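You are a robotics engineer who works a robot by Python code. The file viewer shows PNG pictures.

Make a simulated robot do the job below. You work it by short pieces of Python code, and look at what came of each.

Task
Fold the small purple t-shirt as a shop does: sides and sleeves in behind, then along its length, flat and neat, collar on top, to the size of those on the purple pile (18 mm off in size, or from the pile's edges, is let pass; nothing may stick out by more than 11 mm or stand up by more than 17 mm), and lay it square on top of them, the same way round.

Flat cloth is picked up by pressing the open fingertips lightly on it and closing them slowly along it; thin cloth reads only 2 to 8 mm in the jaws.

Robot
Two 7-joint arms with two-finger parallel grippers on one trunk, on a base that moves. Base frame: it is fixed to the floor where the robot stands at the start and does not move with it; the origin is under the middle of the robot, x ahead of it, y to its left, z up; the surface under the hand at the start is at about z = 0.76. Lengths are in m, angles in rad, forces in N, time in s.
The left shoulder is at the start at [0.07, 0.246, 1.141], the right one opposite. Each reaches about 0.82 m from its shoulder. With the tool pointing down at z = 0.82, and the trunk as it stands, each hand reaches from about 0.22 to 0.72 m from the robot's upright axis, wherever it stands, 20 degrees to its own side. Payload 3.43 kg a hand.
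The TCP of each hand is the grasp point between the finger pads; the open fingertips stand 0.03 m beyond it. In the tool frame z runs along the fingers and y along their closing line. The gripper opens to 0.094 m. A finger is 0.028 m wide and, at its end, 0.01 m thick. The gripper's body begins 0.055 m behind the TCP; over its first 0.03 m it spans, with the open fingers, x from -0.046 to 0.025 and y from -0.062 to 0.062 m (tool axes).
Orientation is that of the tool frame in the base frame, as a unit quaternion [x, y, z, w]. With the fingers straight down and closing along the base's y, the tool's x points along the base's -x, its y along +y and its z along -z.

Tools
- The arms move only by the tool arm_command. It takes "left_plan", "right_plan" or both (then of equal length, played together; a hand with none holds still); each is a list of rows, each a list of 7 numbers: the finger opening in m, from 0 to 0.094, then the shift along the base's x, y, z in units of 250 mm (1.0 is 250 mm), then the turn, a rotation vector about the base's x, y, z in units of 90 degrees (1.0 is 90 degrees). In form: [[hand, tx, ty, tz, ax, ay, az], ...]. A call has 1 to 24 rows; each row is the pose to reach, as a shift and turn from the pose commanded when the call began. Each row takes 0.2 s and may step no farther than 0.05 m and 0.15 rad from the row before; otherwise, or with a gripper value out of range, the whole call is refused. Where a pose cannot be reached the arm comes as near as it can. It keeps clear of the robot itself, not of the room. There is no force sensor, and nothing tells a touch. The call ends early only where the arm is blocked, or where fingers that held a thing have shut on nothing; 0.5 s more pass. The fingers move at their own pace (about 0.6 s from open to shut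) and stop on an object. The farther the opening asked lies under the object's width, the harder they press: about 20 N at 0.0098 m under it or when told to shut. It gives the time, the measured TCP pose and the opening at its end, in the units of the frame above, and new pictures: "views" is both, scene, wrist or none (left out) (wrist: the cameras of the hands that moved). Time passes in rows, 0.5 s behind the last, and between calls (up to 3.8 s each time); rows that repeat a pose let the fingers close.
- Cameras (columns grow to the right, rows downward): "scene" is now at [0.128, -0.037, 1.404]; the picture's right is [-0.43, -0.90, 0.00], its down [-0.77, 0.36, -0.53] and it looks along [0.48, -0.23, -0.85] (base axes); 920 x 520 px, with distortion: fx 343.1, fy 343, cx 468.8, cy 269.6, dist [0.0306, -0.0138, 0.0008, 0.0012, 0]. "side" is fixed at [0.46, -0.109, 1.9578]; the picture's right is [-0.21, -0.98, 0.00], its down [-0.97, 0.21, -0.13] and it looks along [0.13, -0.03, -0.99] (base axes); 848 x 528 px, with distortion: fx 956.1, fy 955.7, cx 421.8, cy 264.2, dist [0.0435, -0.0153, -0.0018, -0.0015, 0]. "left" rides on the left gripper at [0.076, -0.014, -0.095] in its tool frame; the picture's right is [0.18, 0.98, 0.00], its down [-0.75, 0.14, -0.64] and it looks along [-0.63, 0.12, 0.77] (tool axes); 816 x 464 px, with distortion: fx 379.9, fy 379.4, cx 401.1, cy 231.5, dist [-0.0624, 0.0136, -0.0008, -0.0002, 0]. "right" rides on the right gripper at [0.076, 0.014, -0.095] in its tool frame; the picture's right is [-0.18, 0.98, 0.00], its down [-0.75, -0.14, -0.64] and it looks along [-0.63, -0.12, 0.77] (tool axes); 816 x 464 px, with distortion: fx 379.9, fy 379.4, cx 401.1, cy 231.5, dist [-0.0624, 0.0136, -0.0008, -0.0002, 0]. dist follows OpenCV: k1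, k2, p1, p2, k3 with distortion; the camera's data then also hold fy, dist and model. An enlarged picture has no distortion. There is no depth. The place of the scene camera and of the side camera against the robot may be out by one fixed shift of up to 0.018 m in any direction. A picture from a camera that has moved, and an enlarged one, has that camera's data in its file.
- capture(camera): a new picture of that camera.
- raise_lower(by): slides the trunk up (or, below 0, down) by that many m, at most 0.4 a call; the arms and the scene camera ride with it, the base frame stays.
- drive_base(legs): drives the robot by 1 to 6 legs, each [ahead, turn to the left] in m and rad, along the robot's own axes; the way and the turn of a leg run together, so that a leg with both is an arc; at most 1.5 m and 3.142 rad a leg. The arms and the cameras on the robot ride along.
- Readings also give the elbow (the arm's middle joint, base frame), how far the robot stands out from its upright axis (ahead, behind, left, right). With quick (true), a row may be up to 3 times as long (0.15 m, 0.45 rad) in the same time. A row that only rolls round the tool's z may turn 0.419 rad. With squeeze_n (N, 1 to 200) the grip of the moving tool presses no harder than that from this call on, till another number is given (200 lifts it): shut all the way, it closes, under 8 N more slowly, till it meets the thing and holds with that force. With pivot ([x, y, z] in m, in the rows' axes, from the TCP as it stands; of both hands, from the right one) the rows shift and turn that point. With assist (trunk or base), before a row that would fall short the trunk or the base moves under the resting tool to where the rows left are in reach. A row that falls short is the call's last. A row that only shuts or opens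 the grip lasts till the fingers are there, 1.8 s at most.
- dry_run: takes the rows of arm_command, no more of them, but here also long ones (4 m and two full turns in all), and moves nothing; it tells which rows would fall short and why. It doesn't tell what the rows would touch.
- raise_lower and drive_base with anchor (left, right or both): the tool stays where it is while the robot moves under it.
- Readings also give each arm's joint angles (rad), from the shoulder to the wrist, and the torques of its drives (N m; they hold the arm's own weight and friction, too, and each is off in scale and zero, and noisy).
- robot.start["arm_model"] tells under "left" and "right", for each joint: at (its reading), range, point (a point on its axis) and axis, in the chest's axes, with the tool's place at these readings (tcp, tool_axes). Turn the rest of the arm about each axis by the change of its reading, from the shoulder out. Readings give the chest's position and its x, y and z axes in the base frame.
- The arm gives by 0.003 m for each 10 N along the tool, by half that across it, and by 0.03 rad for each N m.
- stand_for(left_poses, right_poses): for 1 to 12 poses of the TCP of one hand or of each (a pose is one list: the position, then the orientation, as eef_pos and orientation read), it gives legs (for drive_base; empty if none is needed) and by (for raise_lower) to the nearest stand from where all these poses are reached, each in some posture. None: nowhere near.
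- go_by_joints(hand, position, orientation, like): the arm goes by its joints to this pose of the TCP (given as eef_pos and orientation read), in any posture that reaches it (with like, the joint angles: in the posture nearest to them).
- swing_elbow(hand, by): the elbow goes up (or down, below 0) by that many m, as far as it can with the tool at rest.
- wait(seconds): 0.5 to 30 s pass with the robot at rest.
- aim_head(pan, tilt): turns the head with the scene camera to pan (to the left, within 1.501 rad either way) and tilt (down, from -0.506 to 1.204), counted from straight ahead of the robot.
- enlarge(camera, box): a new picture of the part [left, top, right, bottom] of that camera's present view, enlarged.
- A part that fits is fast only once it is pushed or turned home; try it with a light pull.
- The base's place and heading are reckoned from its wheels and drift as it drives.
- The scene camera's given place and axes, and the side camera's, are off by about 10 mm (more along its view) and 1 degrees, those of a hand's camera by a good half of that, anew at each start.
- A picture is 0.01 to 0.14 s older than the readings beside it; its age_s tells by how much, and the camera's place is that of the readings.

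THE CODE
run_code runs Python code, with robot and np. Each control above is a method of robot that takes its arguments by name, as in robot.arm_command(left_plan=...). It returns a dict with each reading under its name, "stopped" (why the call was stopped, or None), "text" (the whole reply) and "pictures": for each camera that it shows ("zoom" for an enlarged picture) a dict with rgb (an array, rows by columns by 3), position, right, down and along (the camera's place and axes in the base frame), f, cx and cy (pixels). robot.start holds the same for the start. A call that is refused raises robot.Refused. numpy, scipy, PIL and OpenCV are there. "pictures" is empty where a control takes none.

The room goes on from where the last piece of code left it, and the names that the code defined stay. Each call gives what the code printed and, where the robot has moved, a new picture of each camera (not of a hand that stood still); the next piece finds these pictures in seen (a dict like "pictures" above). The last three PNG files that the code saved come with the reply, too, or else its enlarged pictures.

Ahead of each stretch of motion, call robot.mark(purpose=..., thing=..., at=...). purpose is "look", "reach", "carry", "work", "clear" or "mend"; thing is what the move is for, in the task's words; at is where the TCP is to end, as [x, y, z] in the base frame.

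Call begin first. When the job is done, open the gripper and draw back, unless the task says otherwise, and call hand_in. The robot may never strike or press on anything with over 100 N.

Request:
begin()

```text
The code runs in /workdir/runs/start0.
time_s: 0.0
left_eef_pos: [0.4163, 0.0826, 1.0464]
left_orientation: [0.0, 1.0, 0.0, 0.001]
left_width: 0.094
left_joint angles: [2.368, 0.525, 1.014, 1.983, 1.738, 1.496, -2.412]
left_joint torques: [12.5, 1.81, 6.58, -4.22, -0.05, -0.06, 0.22]
left_elbow: [0.265, 0.37, 1.318]
right_eef_pos: [0.407, -0.2788, 1.0192]
right_orientation: [0.0, 1.0, 0.0, -0.001]
right_width: 0.094
right_joint angles: [2.948, -0.089, -0.136, 2.176, 0.403, -0.923, 0.014]
right_joint torques: [9.16, 0.07, -0.82, -5.73, 0.04, -0.07, -0.01]
right_elbow: [0.154, -0.224, 1.419]
trunk travel left (down, up): [-0.721, 0.119]
robot x, y, heading: [-0.0024, 0.0002, -0.001]
stands out: [0.48, 0.27, 0.44, 0.34]
chest position: [0.0001, 0.0, 1.1457]
chest axes: [[1.0, 0.0, -0.0001], [0.0, 1.0, 0.0], [0.0001, 0.0, 1.0]]
head pan, tilt: [-0.443, 1.016]
at 0 s; pictures: scene, right, left, side
```

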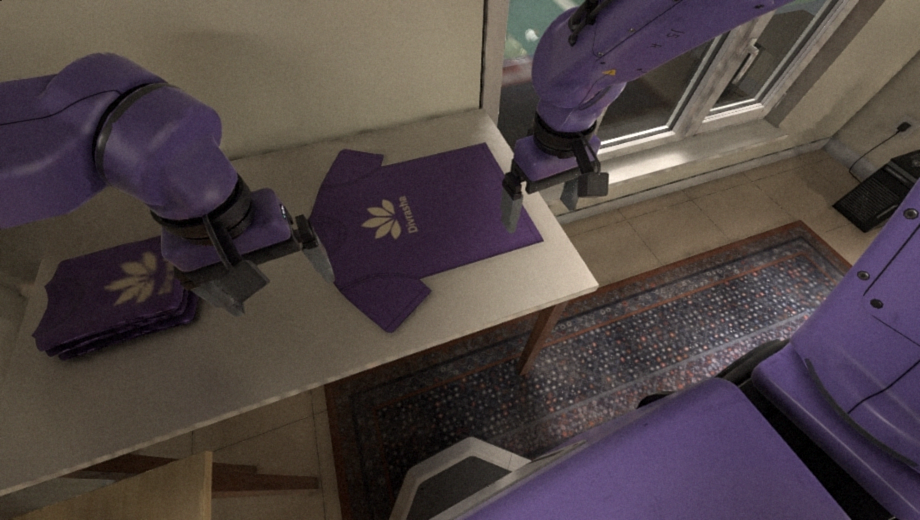

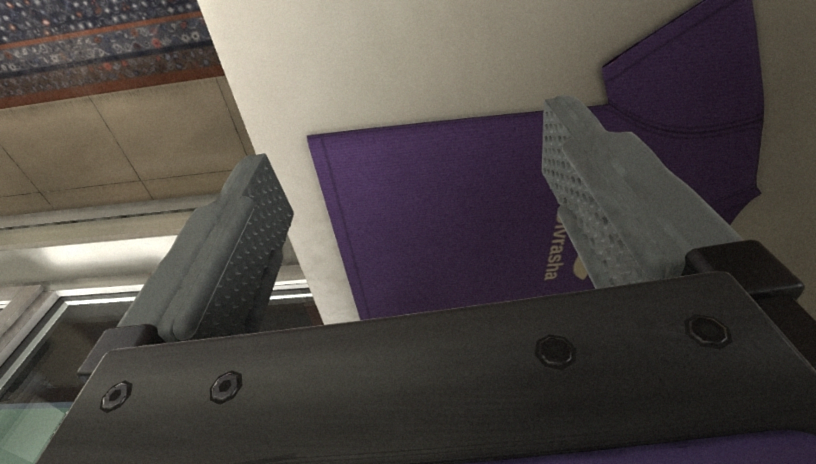

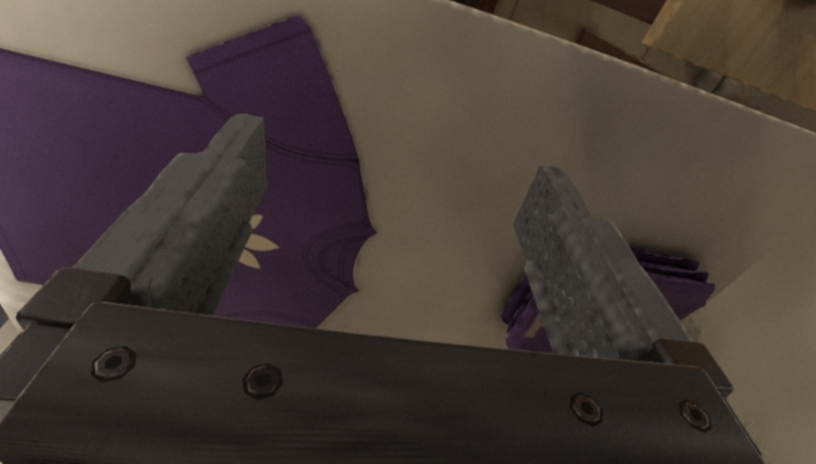

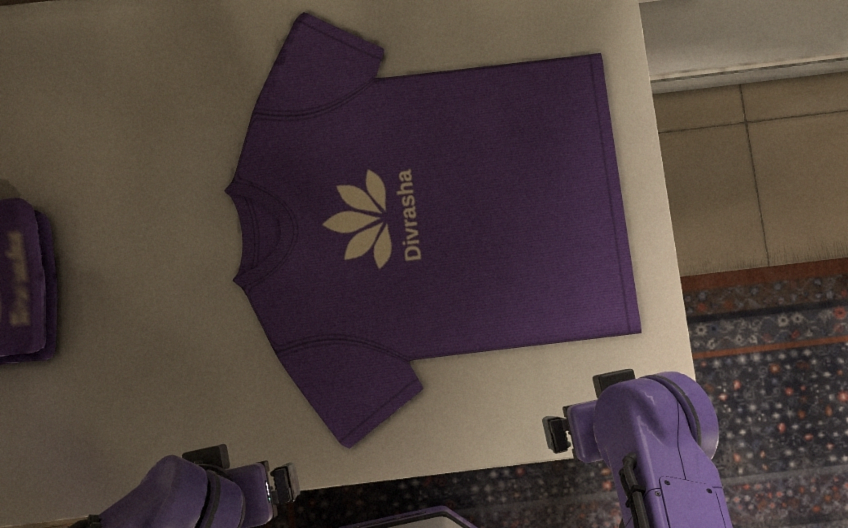

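```python
import json
st=robot.start
print(st.keys())
for k,v in st.items():
    if k not in('pictures','text'): print(k,v)
for c,p in st['pictures'].items():
    print(c,{k:(v if k!='rgb' else v.shape) for k,v in p.items()})
r=robot.enlarge(camera='scene',box=[10,210,250,380])
r=robot.enlarge(camera='scene',box=[280,100,620,350])
r=robot.enlarge(camera='side',box=[0,160,200,400])
```

```text
dict_keys(['stopped', 'text', 'time_s', 'left_eef_pos', 'left_orientation', 'left_width', 'left_joint angles', 'left_joint torques', 'left_elbow', 'right_eef_pos', 'right_orientation', 'right_width', 'right_joint angles', 'right_joint torques', 'right_elbow', 'trunk travel left (down, up)', 'robot x, y, heading', 'stands out', 'chest position', 'chest axes', 'head pan, tilt', 'pictures', 'arm_model'])
stopped None
time_s 0.0
left_eef_pos [0.4163, 0.0826, 1.0464]
left_orientation [0.0, 1.0, 0.0, 0.001]
left_width 0.094
left_joint angles [2.368, 0.525, 1.014, 1.983, 1.738, 1.496, -2.412]
left_joint torques [12.5, 1.81, 6.58, -4.22, -0.05, -0.06, 0.22]
left_elbow [0.265, 0.37, 1.318]
right_eef_pos [0.407, -0.2788, 1.0192]
right_orientation [0.0, 1.0, 0.0, -0.001]
right_width 0.094
right_joint angles [2.948, -0.089, -0.136, 2.176, 0.403, -0.923, 0.014]
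right_joint torques [9.16, 0.07, -0.82, -5.73, 0.04, -0.07, -0.01]
right_elbow [0.154, -0.224, 1.419]
trunk travel left (down, up) [-0.721, 0.119]
robot x, y, heading [-0.0024, 0.0002, -0.001]
stands out [0.48, 0.27, 0.44, 0.34]
chest position [0.0001, 0.0, 1.1457]
chest axes [[1.0, 0.0, -0.0001], [0.0, 1.0, 0.0], [0.0001, 0.0, 1.0]]
head pan, tilt [-0.443, 1.016]
arm_model {'left': {'at': [2.36771, 0.52569, 1.01421, 1.98217, 1.73922, 1.49557, -2.41292], 'range': [[-1.15192, 2.96706], [-0.40143, 2.56563], [-2.56563, 2.56563], [0.03491, 2.51327], [-2.86234, 2.86234], [-2.86234, 2.86234], [-3.00197, 3.00197]], 'point': [[0.0699, 0.1771, -0.0049], [0.0699, 0.2463, -0.0049], [0.1224, 0.2899, 0.0488], [0.2649, 0.3698, 0.1723], [0.3298, 0.2812, 0.1556], [0.4157, 0.0825, 0.0859], [0.4158, 0.0825, 0.0309]], 'axis': [[0.0, -1.0, 0.0], [-0.7154, 0.0, 0.6988], [-0.6044, -0.5018, -0.6188], [0.4221, 0.457, -0.7829], [-0.3776, 0.8738, 0.3065], [0.5759, 0.6453, 0.5018], [-0.002, -0.0008, 1.0]], 'slides': [False, False, False, False, False, False, False], 'tcp': [0.416, 0.0826, -0.1041], 'tool_axes': [[-1.0, 0.0005, -0.002], [0.0005, 1.0, 0.0008], [0.002, 0.0008, -1.0]]}, 'right': {'at': [2.94856, -0.08954, -0.13648, 2.17625, 0.40335, -0.9238, 0.01449], 'range': [[-1.15192, 2.96706], [-0.40143, 2.56563], [-2.56563, 2.56563], [0.03491, 2.51327], [-2.86234, 2.86234], [-2.86234, 2.86234], [-3.00197, 3.00197]], 'point': [[0.0699, -0.1771, -0.0049], [0.0699, -0.2463, -0.0049], [0.0864, -0.2385, 0.08], [0.1541, -0.2244, 0.2728], [0.2493, -0.2419, 0.2185], [0.4069, -0.2788, 0.0587], [0.4068, -0.2788, 0.0037]], 'axis': [[0.0, -1.0, 0.0], [0.9815, 0.0, -0.1917], [0.1909, 0.0895, 0.9775], [0.1165, 0.9867, -0.1131], [0.6928, -0.1624, -0.7026], [0.0118, -0.8659, -0.5001], [-0.0007, -0.0001, -1.0]],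 'slides': [False, False, False, False, False, False, False], 'tcp': [0.4067, -0.2788, -0.1313], 'tool_axes': [[-1.0, 0.0005, 0.0007], [0.0005, 1.0, -0.0001], [-0.0007, -0.0001, -1.0]]}}
scene {'position': array([ 0.128, -0.037,  1.404]), 'right': array([-0.4289, -0.9034,  0.    ]), 'down': array([-0.7674,  0.3643, -0.5276]), 'along': array([ 0.4766, -0.2263, -0.8495]), 'f': 343.1, 'cx': 468.8, 'cy': 269.6, 'fy': 343.0, 'dist': array([ 0.0306, -0.0138,  0.0008,  0.0012,  0.    ]), 'model': 'radial', 'age_s': 0.024, 'rgb': (520, 920, 3)}
right {'position': array([ 0.3314, -0.2642,  1.1146]), 'right': array([1.856e-01, 9.826e-01, 7.000e-04]), 'down': array([ 0.7538, -0.1428,  0.6413]), 'along': array([ 0.6303, -0.1185, -0.7673]), 'f': 379.9, 'cx': 401.1, 'cy': 231.5, 'fy': 379.4, 'dist': array([-0.0624,  0.0136, -0.0008, -0.0002,  0.    ]), 'model': 'radial', 'age_s': 0.048, 'rgb': (464, 816, 3)}
left {'position': array([0.3408, 0.0691, 1.1415]), 'right': array([-0.1826,  0.9832,  0.0016]), 'down': array([0.7525, 0.1387, 0.6438]), 'along': array([ 0.6328,  0.1187, -0.7653]), 'f': 379.9, 'cx': 401.1, 'cy': 231.5, 'fy': 379.4, 'dist': array([-0.0624,  0.0136, -0.0008, -0.0002,  0.    ]), 'model': 'radial', 'age_s': 0.026, 'rgb': (464, 816, 3)}
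side {'position': array([ 0.46  , -0.109 ,  1.9578]), 'right': array([-0.2068, -0.9784,  0.    ]), 'down': array([-0.9703,  0.2051, -0.1281]), 'along': array([ 0.1253, -0.0265, -0.9918]), 'f': 956.1, 'cx': 421.8, 'cy': 264.2, 'fy': 955.7, 'dist': array([ 0.0435, -0.0153, -0.0018, -0.0015,  0.    ]), 'model': 'radial', 'age_s': 0.11, 'rgb': (528, 848, 3)}
at 0 s; pictures: 002_zoom.png, 003_zoom.png, 004_zoom.png
```

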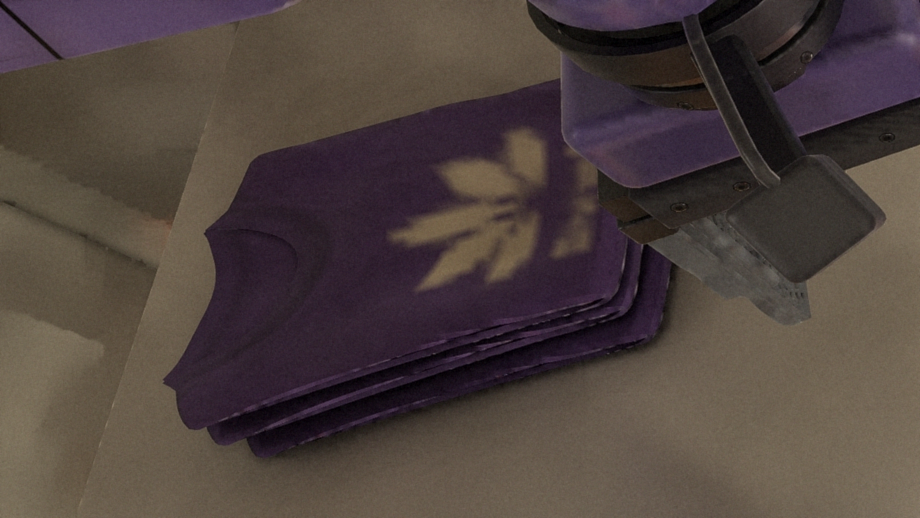

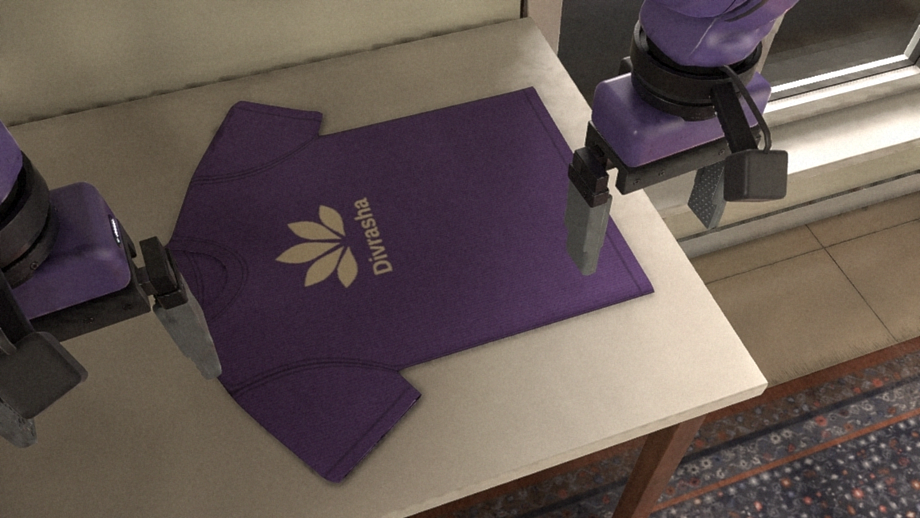

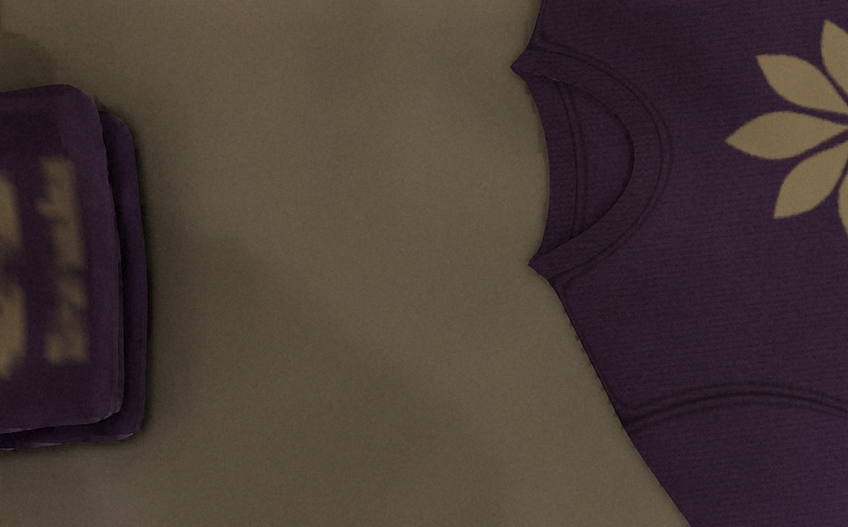

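```python
import cv2
from PIL import Image, ImageDraw
from scipy.spatial.transform import Rotation as Rot
def camR(p): return np.array([p['right'],p['down'],p['along']],float)
def K(p): return np.array([[p['f'],0,p['cx']],[0,p.get('fy',p['f']),p['cy']],[0,0,1.]])
def D(p): 
    d=p.get('dist',None)
    return np.zeros(5) if d is None else np.array(d,float)
def ray(p,uv):
    uv=np.array(uv,float).reshape(-1,1,2)
    n=cv2.undistortPoints(uv,K(p),D(p)).reshape(-1,2)
    d=np.c_[n,np.ones(len(n))]@camR(p)
    return d/np.linalg.norm(d,axis=1,keepdims=True)
def bp(p,uv,z):
    d=ray(p,uv);o=np.array(p['position'],float)
    t=(z-o[2])/d[:,2]
    return o+d*t[:,None]
def proj(p,P):
    P=np.array(P,float).reshape(-1,3)
    c=(P-p['position'])@camR(p).T
    x=c[:,0]/c[:,2];y=c[:,1]/c[:,2];k1,k2,p1,p2,k3=D(p)
    r2=x*x+y*y;f=1+k1*r2+k2*r2**2+k3*r2**3
    xd=x*f+2*p1*x*y+p2*(r2+2*x*x);yd=y*f+p1*(r2+2*y*y)+2*p2*x*y
    u=p['f']*xd+p['cx'];v=p.get('fy',p['f'])*yd+p['cy']
    bad=(c[:,2]<=0)|(r2>3.5)
    u[bad]=-1e4;v[bad]=-1e4
    return np.c_[u,v]
def top(p,z,xr=(0.25,0.95),yr=(-0.6,0.6),res=0.001,gain=1.5,grid=0.05):
    # picture: up=+x, left=+y
    xs=np.arange(xr[1],xr[0],-res);ys=np.arange(yr[1],yr[0],-res)
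    Y,X=np.meshgrid(ys,xs)
    uv=proj(p,np.c_[X.ravel(),Y.ravel(),np.full(X.size,z)]).astype(np.float32)
    im=cv2.remap(p['rgb'],uv[:,0].reshape(X.shape),uv[:,1].reshape(X.shape),cv2.INTER_CUBIC)
    im=np.clip(im.astype(float)*gain,0,255).astype(np.uint8)
    if grid:
        ov=im.copy()
        for gx in np.arange(np.ceil(xr[0]/grid)*grid,xr[1],grid):
            r=int(round((xr[1]-gx)/res));cv2.line(ov,(0,r),(im.shape[1],r),(0,255,255),1);cv2.putText(im,'%.2f'%gx,(2,r-2),0,0.4,(255,255,0),1);cv2.putText(ov,'%.2f'%gx,(2,r-2),0,0.4,(255,255,0),1)
        for gy in np.arange(np.ceil(yr[0]/grid)*grid,yr[1],grid):
            c=int(round((yr[1]-gy)/res));cv2.line(ov,(c,0),(c,im.shape[0]),(0,255,255),1);cv2.putText(im,'%.2f'%gy,(c+2,12),0,0.4,(255,255,0),1);cv2.putText(ov,'%.2f'%gy,(c+2,12),0,0.4,(255,255,0),1)
        im=cv2.addWeighted(im,0.75,ov,0.25,0)
    return im
def save(im,n): Image.fromarray(im).save(n)
P0=st['pictures']
save(top(P0['side'],0.76),'t_side.png')
save(top(P0['scene'],0.76),'t_scene.png')
save(top(P0['left'],0.76),'t_left.png')
```

```text
at 0 s; pictures: t_side.png, t_scene.png, t_left.png
```

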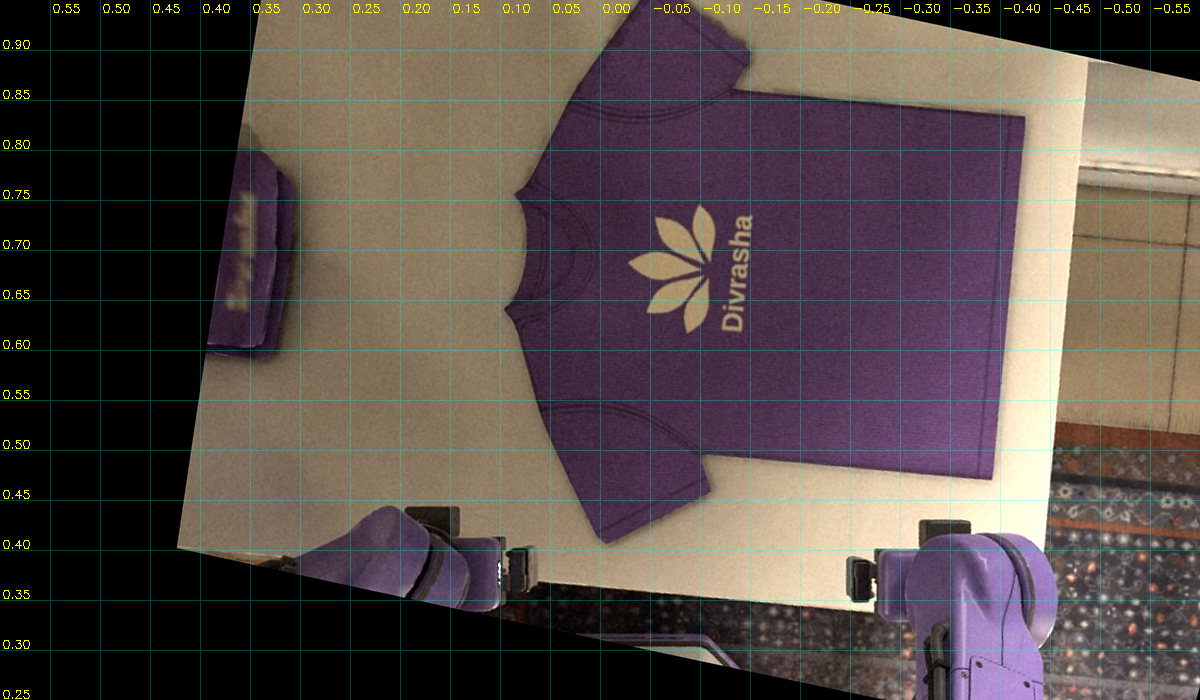

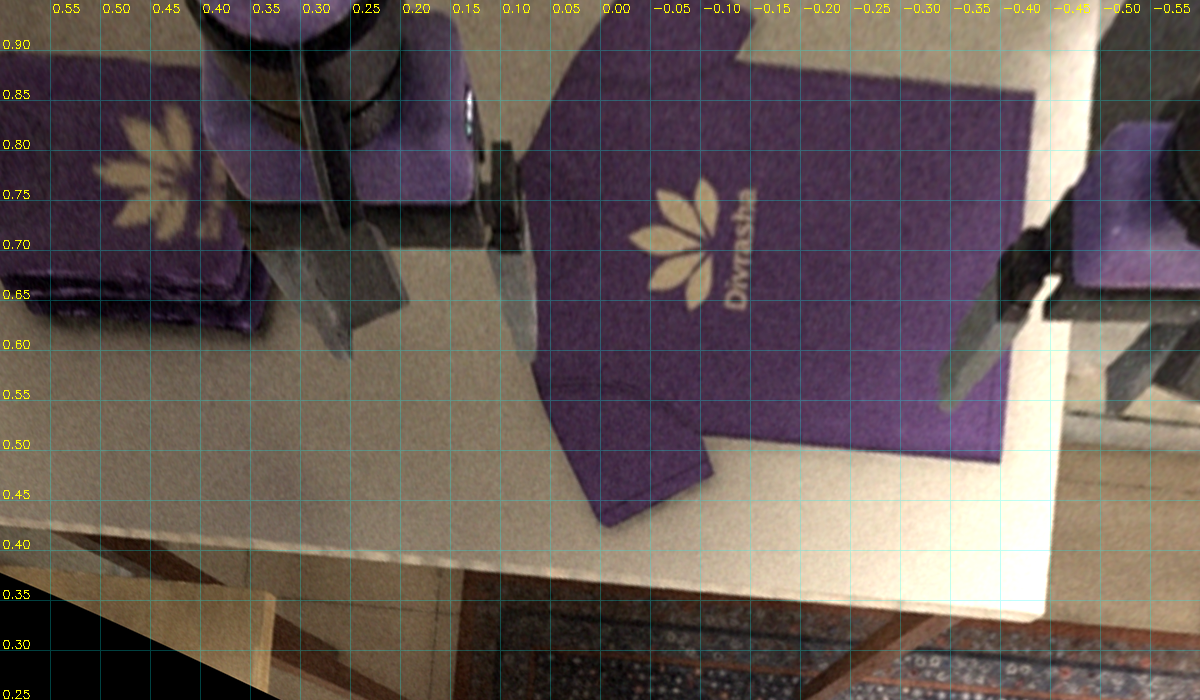

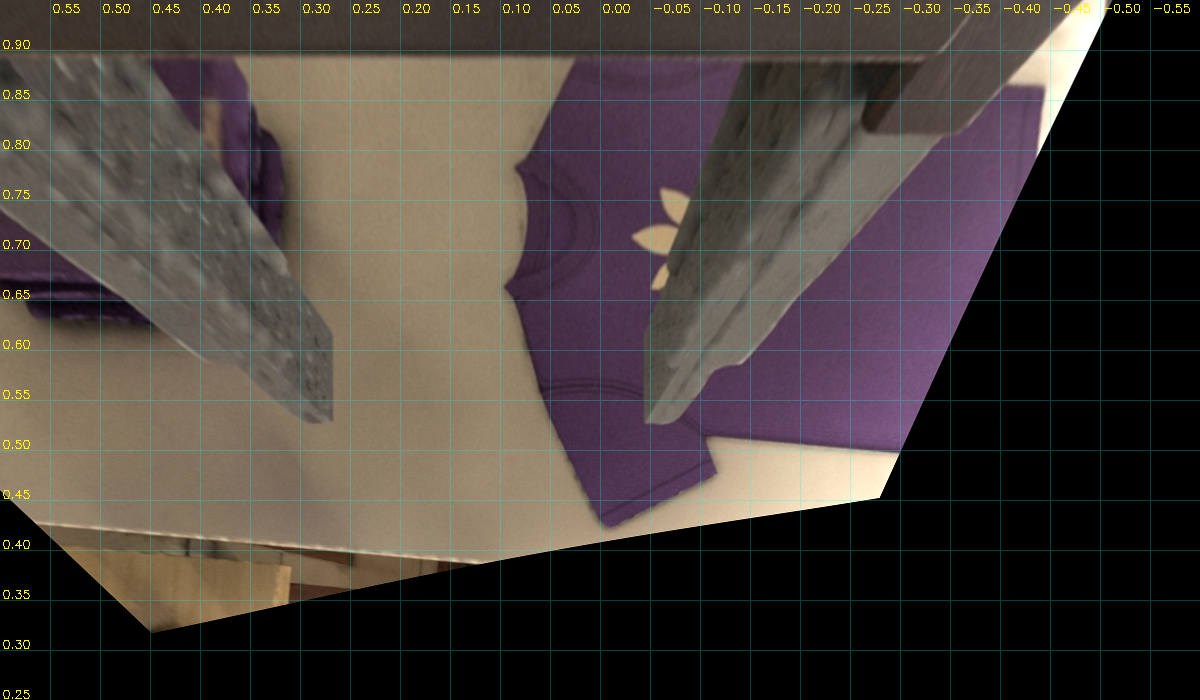

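```python
def zoom(cam,box,name,gain=1.8):
    r=robot.enlarge(camera=cam,box=box);p=r['pictures']['zoom']
    save(np.clip(p['rgb'].astype(float)*gain,0,255).astype(np.uint8),name)
    return p
z1=zoom('left',[170,0,340,110],'z1.png')
z2=zoom('right',[580,0,780,130],'z2.png')
z3=zoom('left',[280,200,420,310],'z3.png')
```

```text
at 0 s; pictures: z1.png, z2.png, z3.png
```

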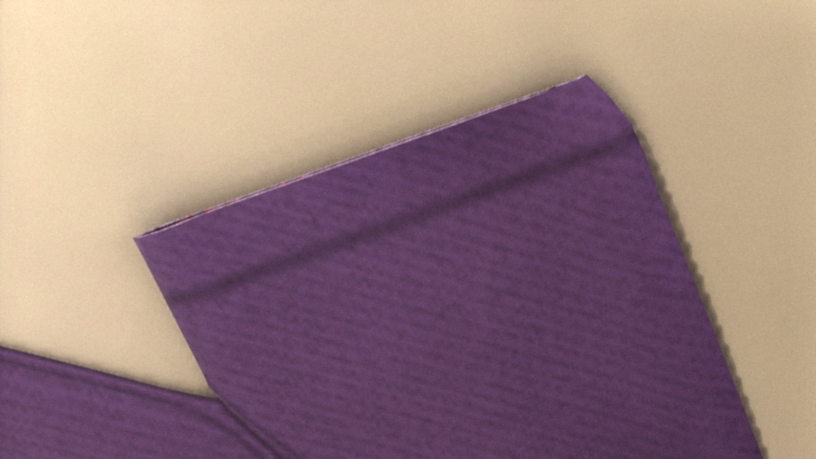

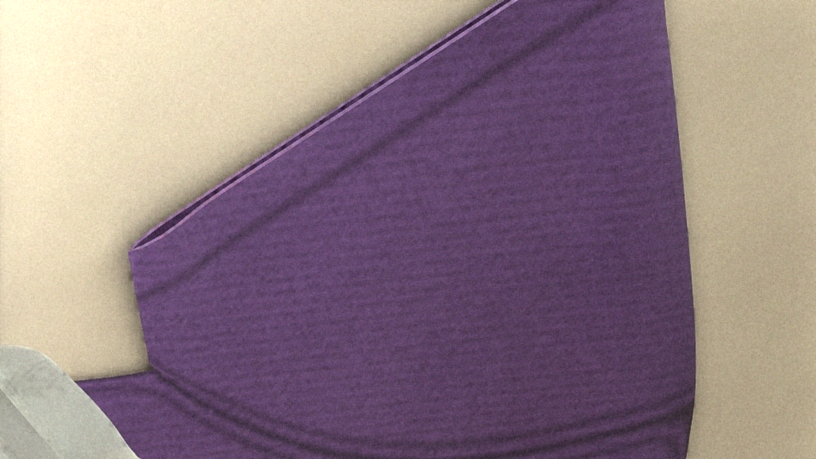

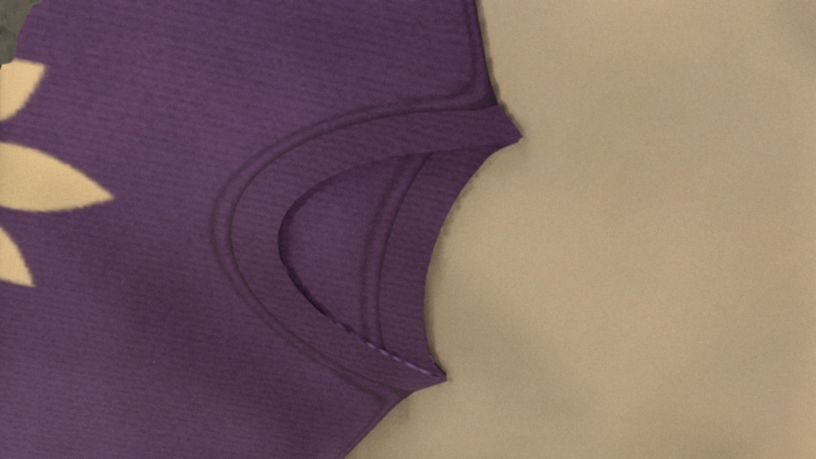

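```python
def zoomp(cam,box):
    return robot.enlarge(camera=cam,box=[int(b) for b in box])['pictures']['zoom']
def patch(cam,pic,P,half=0.03,res=0.0002,gain=1.8):
    P=np.array(P,float)
    c=proj(pic,[P+[sx*half,sy*half,0] for sx in(-1,1) for sy in (-1,1)])
    H,W=pic['rgb'].shape[:2]
    l,t=c.min(0)-3;r,b=c.max(0)+3
    l=max(l,0);t=max(t,0);r=min(r,W);b=min(b,H)
    n=int(round(2*half/res))
    if r-l<8 or b-t<8: return np.zeros((n,n,3),np.uint8)
    z=zoomp(cam,[l,t,r,b])
    im=top(z,P[2],(P[0]-half,P[0]+half),(P[1]-half,P[1]+half),res,gain,grid=0.01)
    return im[:n,:n]
pts={'hemN':[0.482,-0.397],'hemF':[0.85,-0.43],'pitN':[0.508,-0.105],'slvN':[0.47,-0.112],'colN':[0.655,0.095],'petal':[0.70,-0.03]}
rows=[]
for cam in ['side','scene','left','right']:
    rows.append(np.hstack([patch(cam,P0[cam],list(v)+[0.763],half=0.03,res=0.00025) for v in pts.values()]))
save(np.vstack(rows),'cal.png')
```

```text
at 0 s; pictures: cal.png
```

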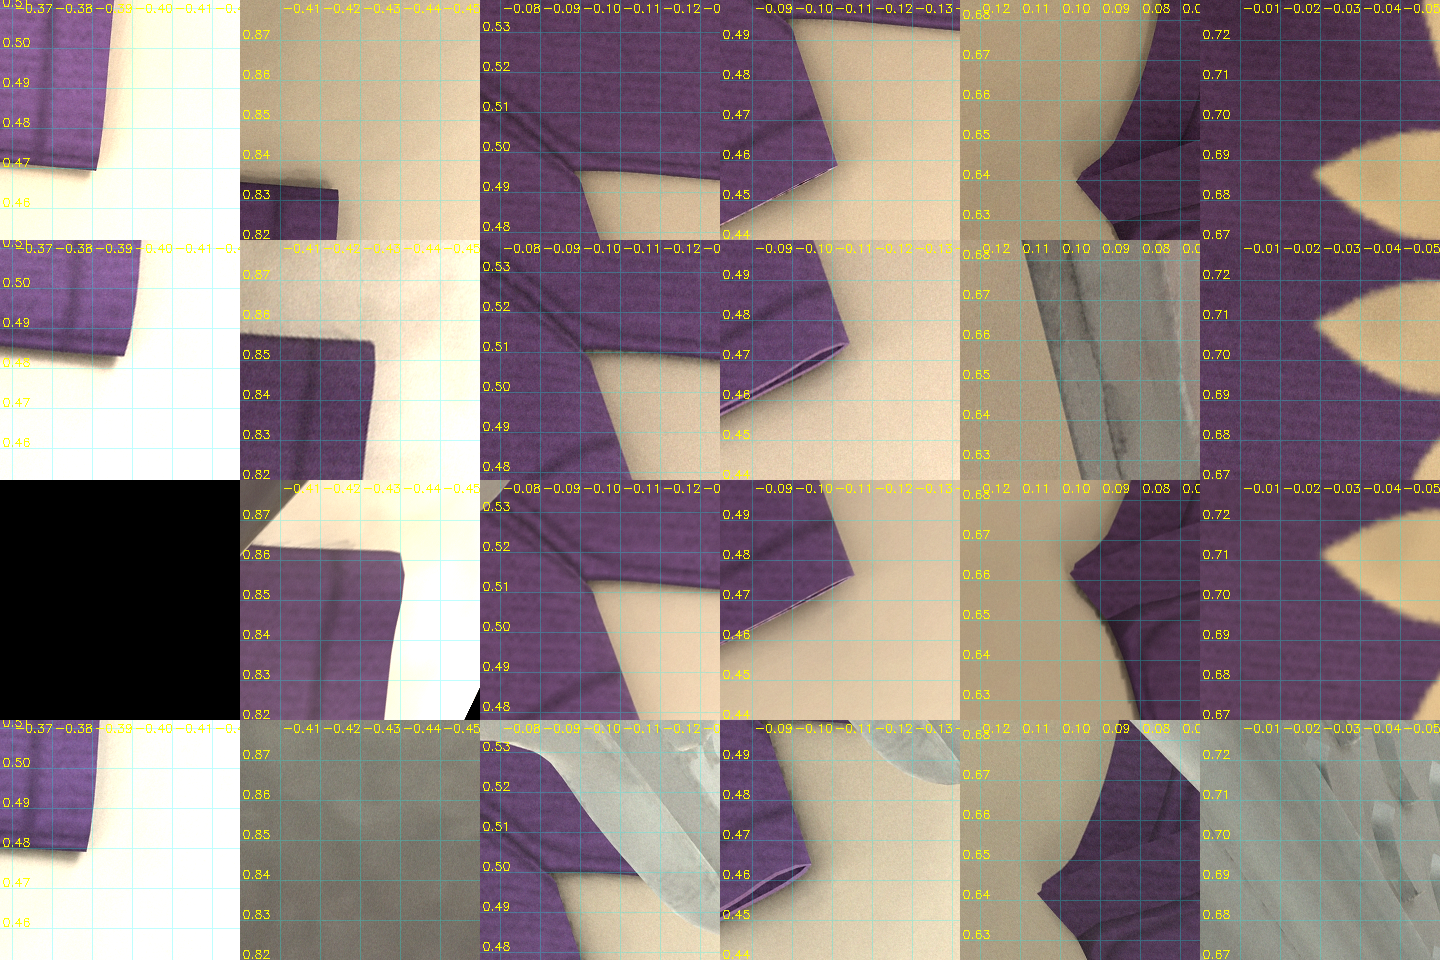

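```python
def pick(P,half,res,col,row,px):
    n=int(round(2*half/res))
    u=px[0]-col*n;v=px[1]-row*n
    return np.array([P[0]+half-v*res,P[1]+half-u*res,P[2]])
OBS=[] # (camname,pic,ptname,uv)
names=list(pts)
raw={'side':{'hemN':(97,170),'hemF':(338,190),'pitN':(579,172),'slvN':(837,166),'colN':(1077,181),'petal':(1314,176)},
'scene':{'hemN':(124,355),'hemF':(375,342),'pitN':(586,352),'slvN':(849,344),'petal':(1315,325)},
'left':{'hemF':(402,553),'pitN':(590,582),'slvN':(854,575),'colN':(1070,573),'petal':(1321,554)},
'right':{'hemN':(86,852),'pitN':(553,874),'slvN':(811,864),'colN':(1038,893)}}
for row,cam in enumerate(['side','scene','left','right']):
    for n,px in raw[cam].items():
        Q=pick(list(pts[n])+[0.763],0.03,0.00025,names.index(n),row,px)
        OBS.append((cam,P0[cam],n,proj(P0[cam],Q)[0]))
pts2={'tipN':[0.415,-0.008],'colF':[0.77,0.083],'pitF':[0.875,-0.135],'slvF':[0.915,-0.15],'tipF':[0.975,-0.06],'tabN':[0.33,-0.44]}
rows=[]
for cam in ['side','scene','left','right']:
    rows.append(np.hstack([patch(cam,P0[cam],list(v)+[0.763],half=0.03,res=0.00025,gain=1.4) for v in pts2.values()]))
save(np.vstack(rows),'cal.png')
```

```text
at 0 s; pictures: cal.png
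```

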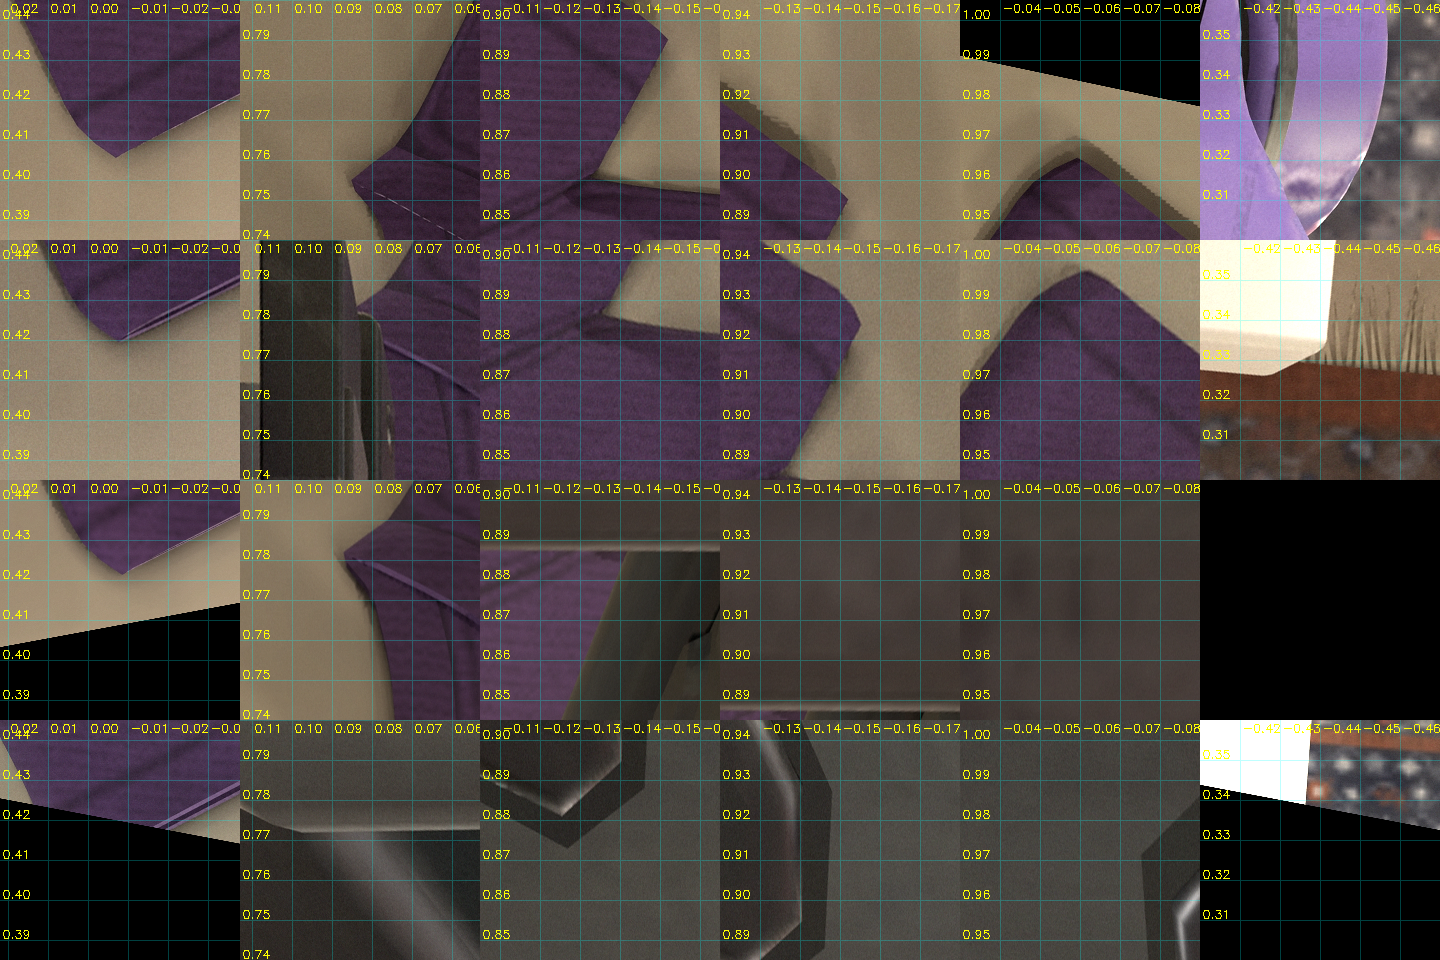

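```python
names2=list(pts2)
raw2={'side':{'tipN':(116,157),'colF':(352,183),'pitF':(598,174),'slvF':(848,200),'tipF':(1078,158)},
'scene':{'tipN':(121,341),'pitF':(601,312),'slvF':(860,323),'tipF':(1087,270)},
'left':{'tipN':(123,574),'colF':(344,553)}}
for row,cam in enumerate(['side','scene','left']):
    for n,px in raw2[cam].items():
        Q=pick(list(pts2[n])+[0.763],0.03,0.00025,names2.index(n),row,px)
        OBS.append((cam,P0[cam],n,proj(P0[cam],Q)[0]))
def toolpts(S,h,loc):
    return np.array(S[h+'_eef_pos'])+Rot.from_quat(S[h+'_orientation']).apply(loc)
def tipbox(S,h,s):
    w=S[h+'_width']/2
    return toolpts(S,h,[[0.014,s*w,0.03],[-0.014,s*w,0.03],[-0.014,s*(w+0.01),0.03],[0.014,s*(w+0.01),0.03]])
def tipview(cam,pic,S,h,s,rad):
    B=tipbox(S,h,s);c=proj(pic,B).mean(0)
    H,W=pic['rgb'].shape[:2]
    z=zoomp(cam,[c[0]-rad*W/H,c[1]-rad,c[0]+rad*W/H,c[1]+rad])
    im=np.clip(z['rgb'].astype(float)*1.6,0,255).astype(np.uint8).copy()
    q=proj(z,B)
    cv2.polylines(im,[q.round().astype(np.int32)],True,(255,0,0),1)
    cx=im.shape[1]//2;cy=im.shape[0]//2
    return im[cy-200:cy+200,cx-180:cx+180],z,(cx-180,cy-200)
TV={}
r1=[];r2=[]
for h in('left','right'):
    for s in(-1,1):
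        TV[h,h,s]=tipview(h,P0[h],st,h,s,50);r1.append(TV[h,h,s][0])
        TV['scene',h,s]=tipview('scene',P0['scene'],st,h,s,35);r2.append(TV['scene',h,s][0])
save(np.vstack([np.hstack(r1),np.hstack(r2)]),'tips.png')
```

```text
at 0 s; pictures: tips.png
```

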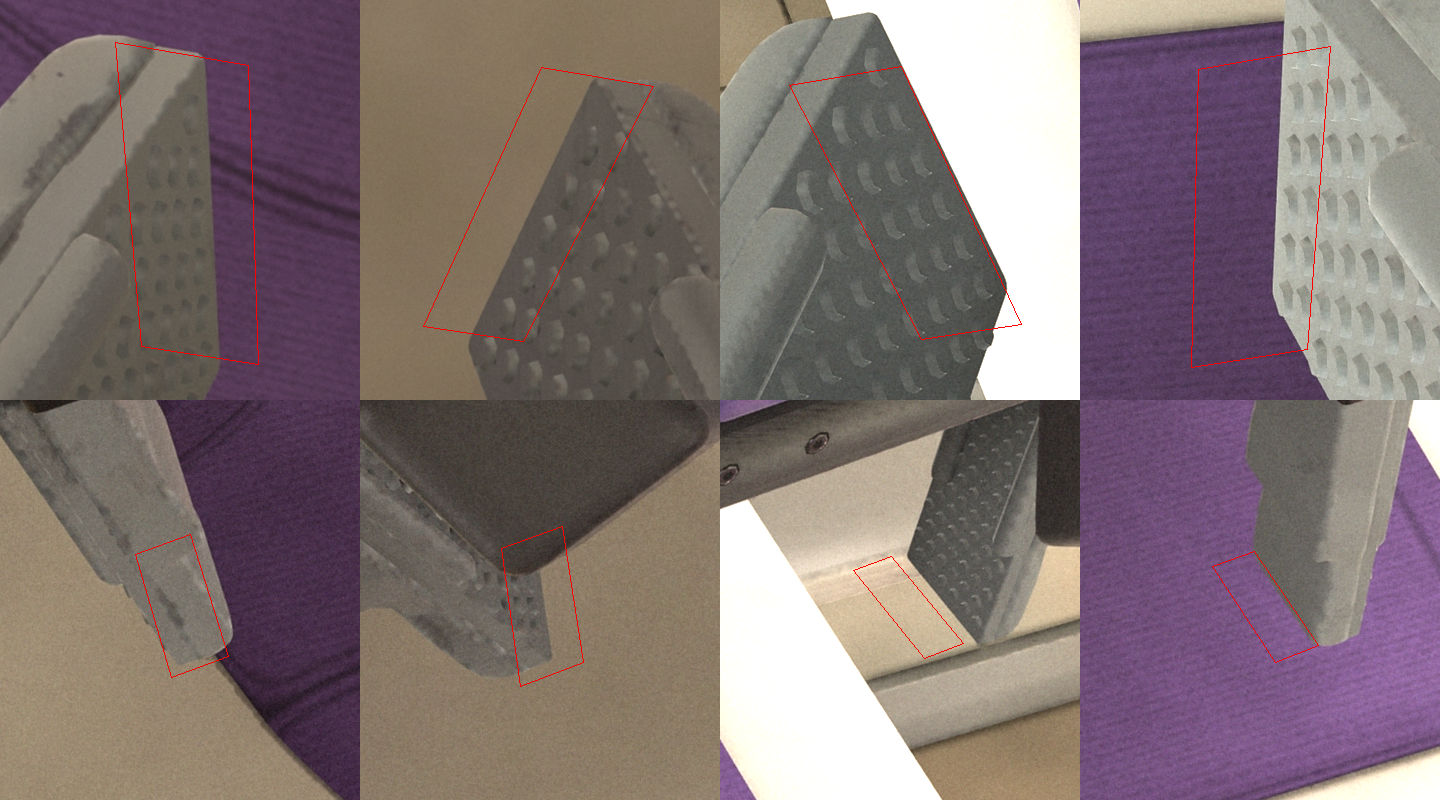

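```python
from scipy.optimize import least_squares
FO=[] # finger obs: cam, pic(zoom), state, hand, s, xs, uv
def addf(key,col,row,xs,px):
    im,z,off=TV[key]
    FO.append((key[0],z,st,key[1],key[2],xs,np.array([px[0]-col*360+off[0],px[1]-row*400+off[1]])))
addf(('left','left',-1),0,0,1,(205,55));addf(('left','left',-1),0,0,-1,(220,368))
addf(('left','left',1),1,0,1,(596,78));addf(('left','left',1),1,0,-1,(469,345))
addf(('right','right',-1),2,0,1,(873,13));addf(('right','right',-1),2,0,-1,(1007,287))
addf(('right','right',1),3,0,-1,(1273,300))
addf(('scene','left',-1),0,1,1,(172,662));addf(('scene','left',1),1,1,1,(552,657))
addf(('scene','right',-1),2,1,1,(981,645));addf(('scene','right',-1),2,1,-1,(908,553));addf(('scene','right',1),3,1,1,(1360,636))
CAMS=['side','scene','left','right']
CAL={c:np.zeros(6) for c in CAMS}
def cor(pic,cam,d=None):
    d=CAL[cam] if d is None else d
    R=camR(pic)
    q=dict(pic)
    R2=Rot.from_rotvec(d[:3]).as_matrix()@R
    q['position']=np.array(pic['position'])+d[3:]@R
    q['right'],q['down'],q['along']=R2
    return q
print(TV['scene','left',1][1].keys(), TV['scene','left',1][1]['along'],P0['scene']['along'],TV['scene','left',1][1]['cx'],TV['scene','left',1][1]['f'])
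```

```text
dict_keys(['position', 'right', 'down', 'along', 'f', 'cx', 'cy', 'age_s', 'rgb']) [ 0.4766 -0.2263 -0.8495] [ 0.4766 -0.2263 -0.8495] 2120.5 2547.0
at 0 s; pictures: none, as the robot has not moved
```

```python
PT={n:np.array(list(v)+[0.763]) for n,v in {**pts,**pts2}.items() if n!='tabN'}
FLAT=set(PT)
def BA(verbose=True):
    global CAL,PT,ZS,FG
    pn=list(PT)
    x0=np.r_[np.concatenate([CAL[c] for c in CAMS]),[0.763,0.048,0.03,0.0135],np.concatenate([PT[n] for n in pn])]
    def un(x):
        cal={c:x[6*i:6*i+6] for i,c in enumerate(CAMS)}
        return cal,x[24],x[25:28],{n:x[28+3*i:31+3*i] for i,n in enumerate(pn)}
    def f(x):
        cal,zs,fg,P=un(x);r=[]
        for cam,pic,n,uv in OBS:
            q=cor(pic,cam,cal[cam]);dist=np.linalg.norm(P[n]-q['position'])
            r+=list((proj(q,P[n])[0]-uv)/pic['f']*dist/0.0007)
        for cam,pic,S,h,s,xs,uv in FO:
            q=cor(pic,cam,cal[cam]);Q=toolpts(S,h,[xs*fg[2],s*(fg[0]-0.047+S[h+'_width']/2),fg[1]]);dist=np.linalg.norm(Q-q['position'])
            r+=list((proj(q,Q)[0]-uv)/pic['f']*dist/(0.0005 if cam==h else 0.001))
        for c in CAMS:
            if c in('side','scene'): r+=list(cal[c][:3]/0.012)+list(cal[c][3:]/np.array([0.01,0.01,0.014]))
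            else: r+=list(cal[c][:3]/0.007)+list(cal[c][3:]/0.004)
        r+=[(zs-0.764)/0.006,(fg[0]-0.047)/0.002,(fg[1]-0.03)/0.001,(fg[2]-0.014)/0.001]
        for n in pn:
            if n in FLAT: r.append((P[n][2]-zs)/0.001)
        return np.array(r)
    s=least_squares(f,x0,x_scale=0.01,loss='soft_l1',f_scale=2)
    CAL,ZS,FG,PT=un(s.x)
    cov=np.linalg.pinv(s.jac.T@s.jac)
    if verbose:
        print('cost',s.cost,len(s.fun),'zs',ZS,np.sqrt(cov[24,24]),'fg',FG)
        for c in CAMS: print(c,np.degrees(CAL[c][:3]).round(2),(CAL[c][3:]*1000).round(1))
        for i,n in enumerate(pn): print(n,PT[n].round(4),np.sqrt(np.diag(cov)[28+3*i:31+3*i]).round(4))
    return s
s=BA()
print(np.round(s.fun,1))
```

```text
cost 19.011417226496697 125 zs 0.7635970528593219 0.002416314014473632 fg [0.04799426 0.02942522 0.01373496]
side [-0.57  0.29  0.11] [ 1.9 -3.6  0.5]
scene [-0.08 -0.44  0.38] [-10.6   1.6  15.2]
left [-0.57 -0.15  0.09] [-1.  -0.2  8. ]
right [ 0.48  0.21 -0.71] [-2.   2.5  9.6]
hemN [ 0.486  -0.3904  0.7635] [0.0018 0.0015 0.0026]
hemF [ 0.8495 -0.4242  0.7635] [0.0034 0.002  0.0027]
pitN [ 0.5108 -0.099   0.7629] [0.0016 0.0007 0.0024]
slvN [ 0.4747 -0.111   0.7642] [0.0015 0.0007 0.0023]
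colN [0.6551 0.0972 0.7635] [0.0024 0.0011 0.0026]
petal [ 0.7024 -0.0272  0.7639] [0.0026 0.0009 0.0025]
tipN [ 0.4214 -0.0073  0.7637] [0.0013 0.0007 0.0025]
colF [0.7704 0.087  0.7635] [0.003  0.0013 0.0025]
pitF [ 0.8787 -0.132   0.763 ] [0.0035 0.0013 0.0026]
slvF [ 0.9126 -0.1503  0.7641] [0.0037 0.0014 0.0026]
tipF [ 0.9833 -0.0584  0.7638] [0.0041 0.0015 0.0026]
[-0.1  0.   0.7  0.6 -0.2  0.2  0.3 -0.6 -0.2  0.5 -0.4 -0.5  0.3 -0.3
  0.1  0.   0.1 -0.6 -0.2 -0.1 -0.2  0.3  0.4  0.6 -0.2 -0.3  0.4 -0.7
 -0.1  0.3 -0.5 -0.5  0.3 -0.1  0.3  0.2 -0.1  0.1 -0.2  0.1  0.8 -0.3
 -0.4  0.1 -1.5  0.6 -0.5 -0.4  1.2 -0.3 -0.7  0.1  1.1 -1.   0.5  0.5
 -1.   0.4  0.1 -0.2 -0.4 -0.   0.3  0.1  0.1  0.2 -0.  -0.1 -0.4  0.3
 -0.   0.  -0.1  0.  -0.2 -0.2  1.1  0.3 -0.2  0.2 -0.2 -0.3 -0.1  0.5
 -0.5 -0.3 -0.8  0.4  0.2  0.2 -0.4  0.  -0.1 -0.6  0.5 -1.1  0.2  1.1
 -1.4 -0.4  0.2 -0.3 -0.   2.   1.2  0.5 -1.8 -0.5  0.6  2.4 -0.1  0.5
 -0.6 -0.3 -0.1 -0.1 -0.7  0.6 -0.1  0.3  0.1 -0.1 -0.6  0.5  0.2]
at 0 s; pictures: none, as the robot has not moved
```

```python
def hitop(cam,z,xr,yr,res=0.0005,gain=1.8,grid=0.02,pic=None):
    pic=pic or robot.capture(camera=cam)['pictures'][cam]
    q=cor(pic,cam)
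    c=proj(q,[[x,y,z] for x in np.linspace(*xr,5) for y in np.linspace(*yr,5)]);c=c[c[:,0]>-9000]
    H,W=pic['rgb'].shape[:2]
    l,t=c.min(0)-2;r,b=c.max(0)+2
    l=max(l,0);t=max(t,0);r=min(r,W);b=min(b,H)
    zz=cor(zoomp(cam,[l,t,r,b]),cam)
    return top(zz,z,xr,yr,res,gain,grid)
for cam in('side','scene','left'):
    save(hitop(cam,0.805,(0.56,0.88),(0.26,0.62),res=0.0004,gain=2.3),'p_%s.png'%cam)
```

```text
at 0 s; pictures: p_side.png, p_scene.png, p_left.png
```

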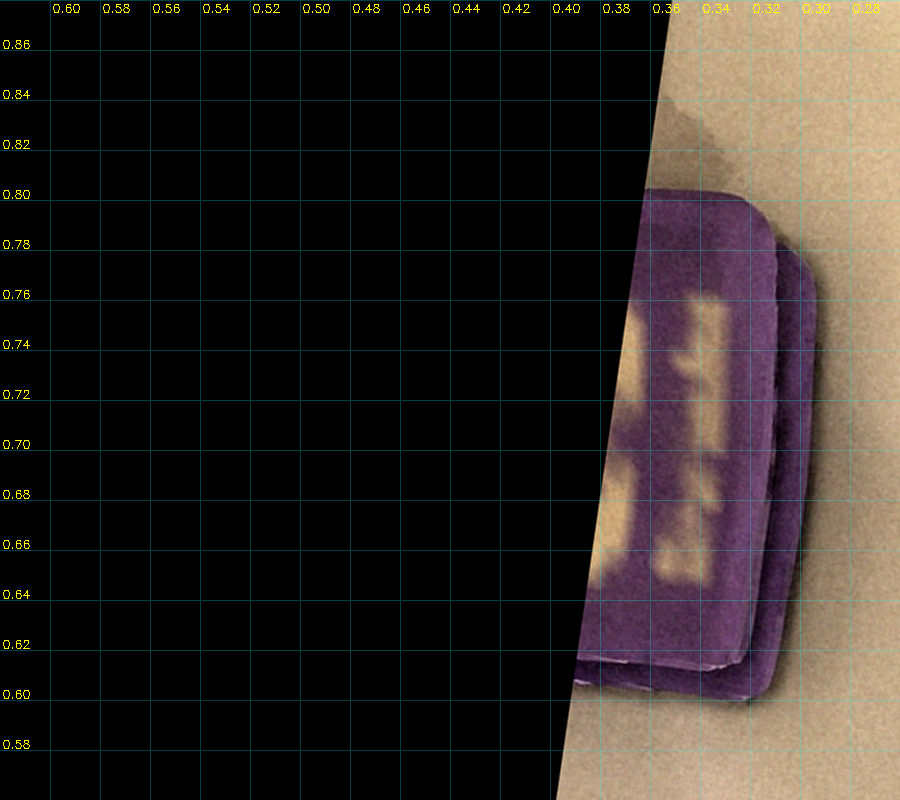

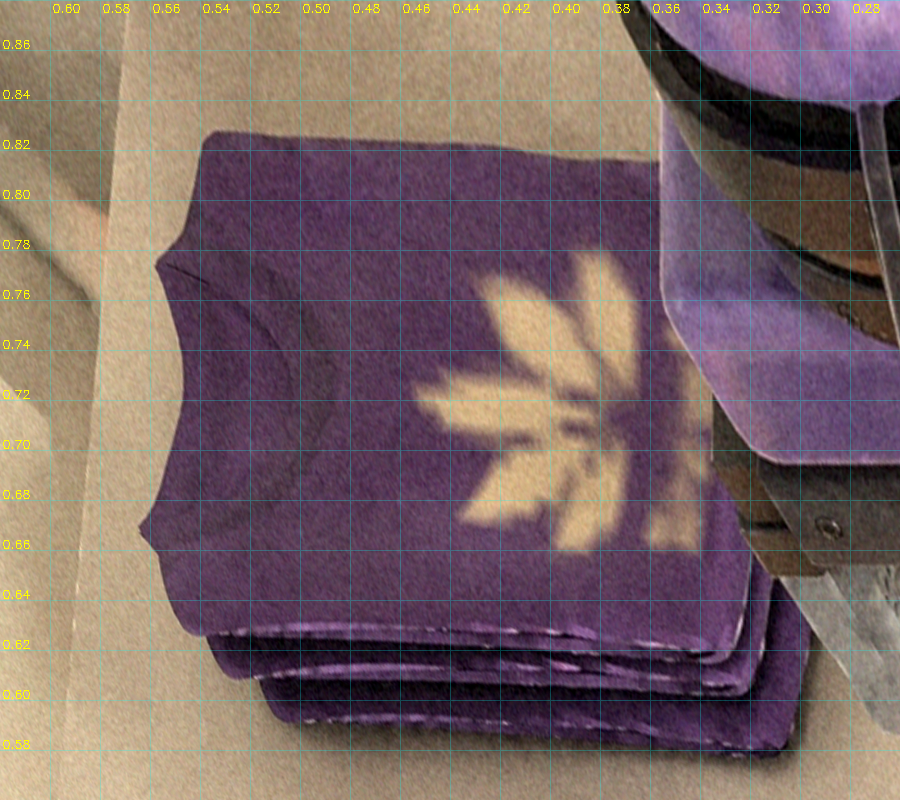

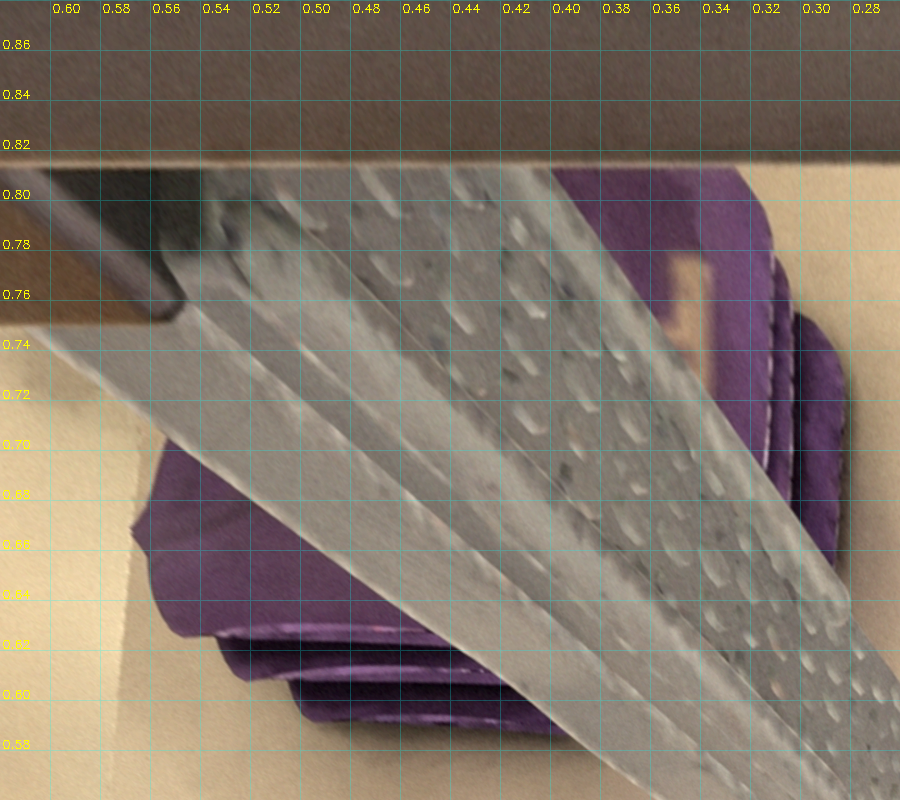

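```python
def tri(obs):
    A=np.zeros((3,3));b=np.zeros(3)
    for p,uv in obs:
        d=ray(p,uv)[0];M=np.eye(3)-np.outer(d,d);A+=M;b+=M@p['position']
    X=np.linalg.solve(A,b)
    return X,[np.linalg.norm(np.cross(ray(p,uv)[0],X-p['position'])).round(4) for p,uv in obs]
C0={c:cor(P0[c],c) for c in CAMS}
print('base corner',tri([(C0['side'],(448,506)),(C0['scene'],(470,437))]))
print('chair corner',tri([(C0['left'],(645,42)),(C0['scene'],(211,452))]))
print('table',bp(C0['scene'],[(598,287),(484,109),(0,492),(240,160),(40,262),(14,345)],0.76).round(3))
robot.mark(purpose='look',thing='the purple pile and the floor beside the robot',at=st['left_eef_pos'])
r=robot.aim_head(pan=0.6,tilt=1.1)
H1=r
```

```text
base corner (array([ 0.25550857, -0.10727862,  0.09329777]), [np.float64(0.0029), np.float64(0.0029)])
chair corner (array([0.39369726, 0.37952651, 0.64749926]), [np.float64(0.0007), np.float64(0.0007)])
table [[ 0.338 -0.431  0.76 ]
 [ 0.991 -0.491  0.76 ]
 [ 0.433  0.62   0.76 ]
 [ 1.055  0.199  0.76 ]
 [ 0.897  0.621  0.76 ]
 [ 0.701  0.638  0.76 ]]
at 2 s; pictures: scene, side
```

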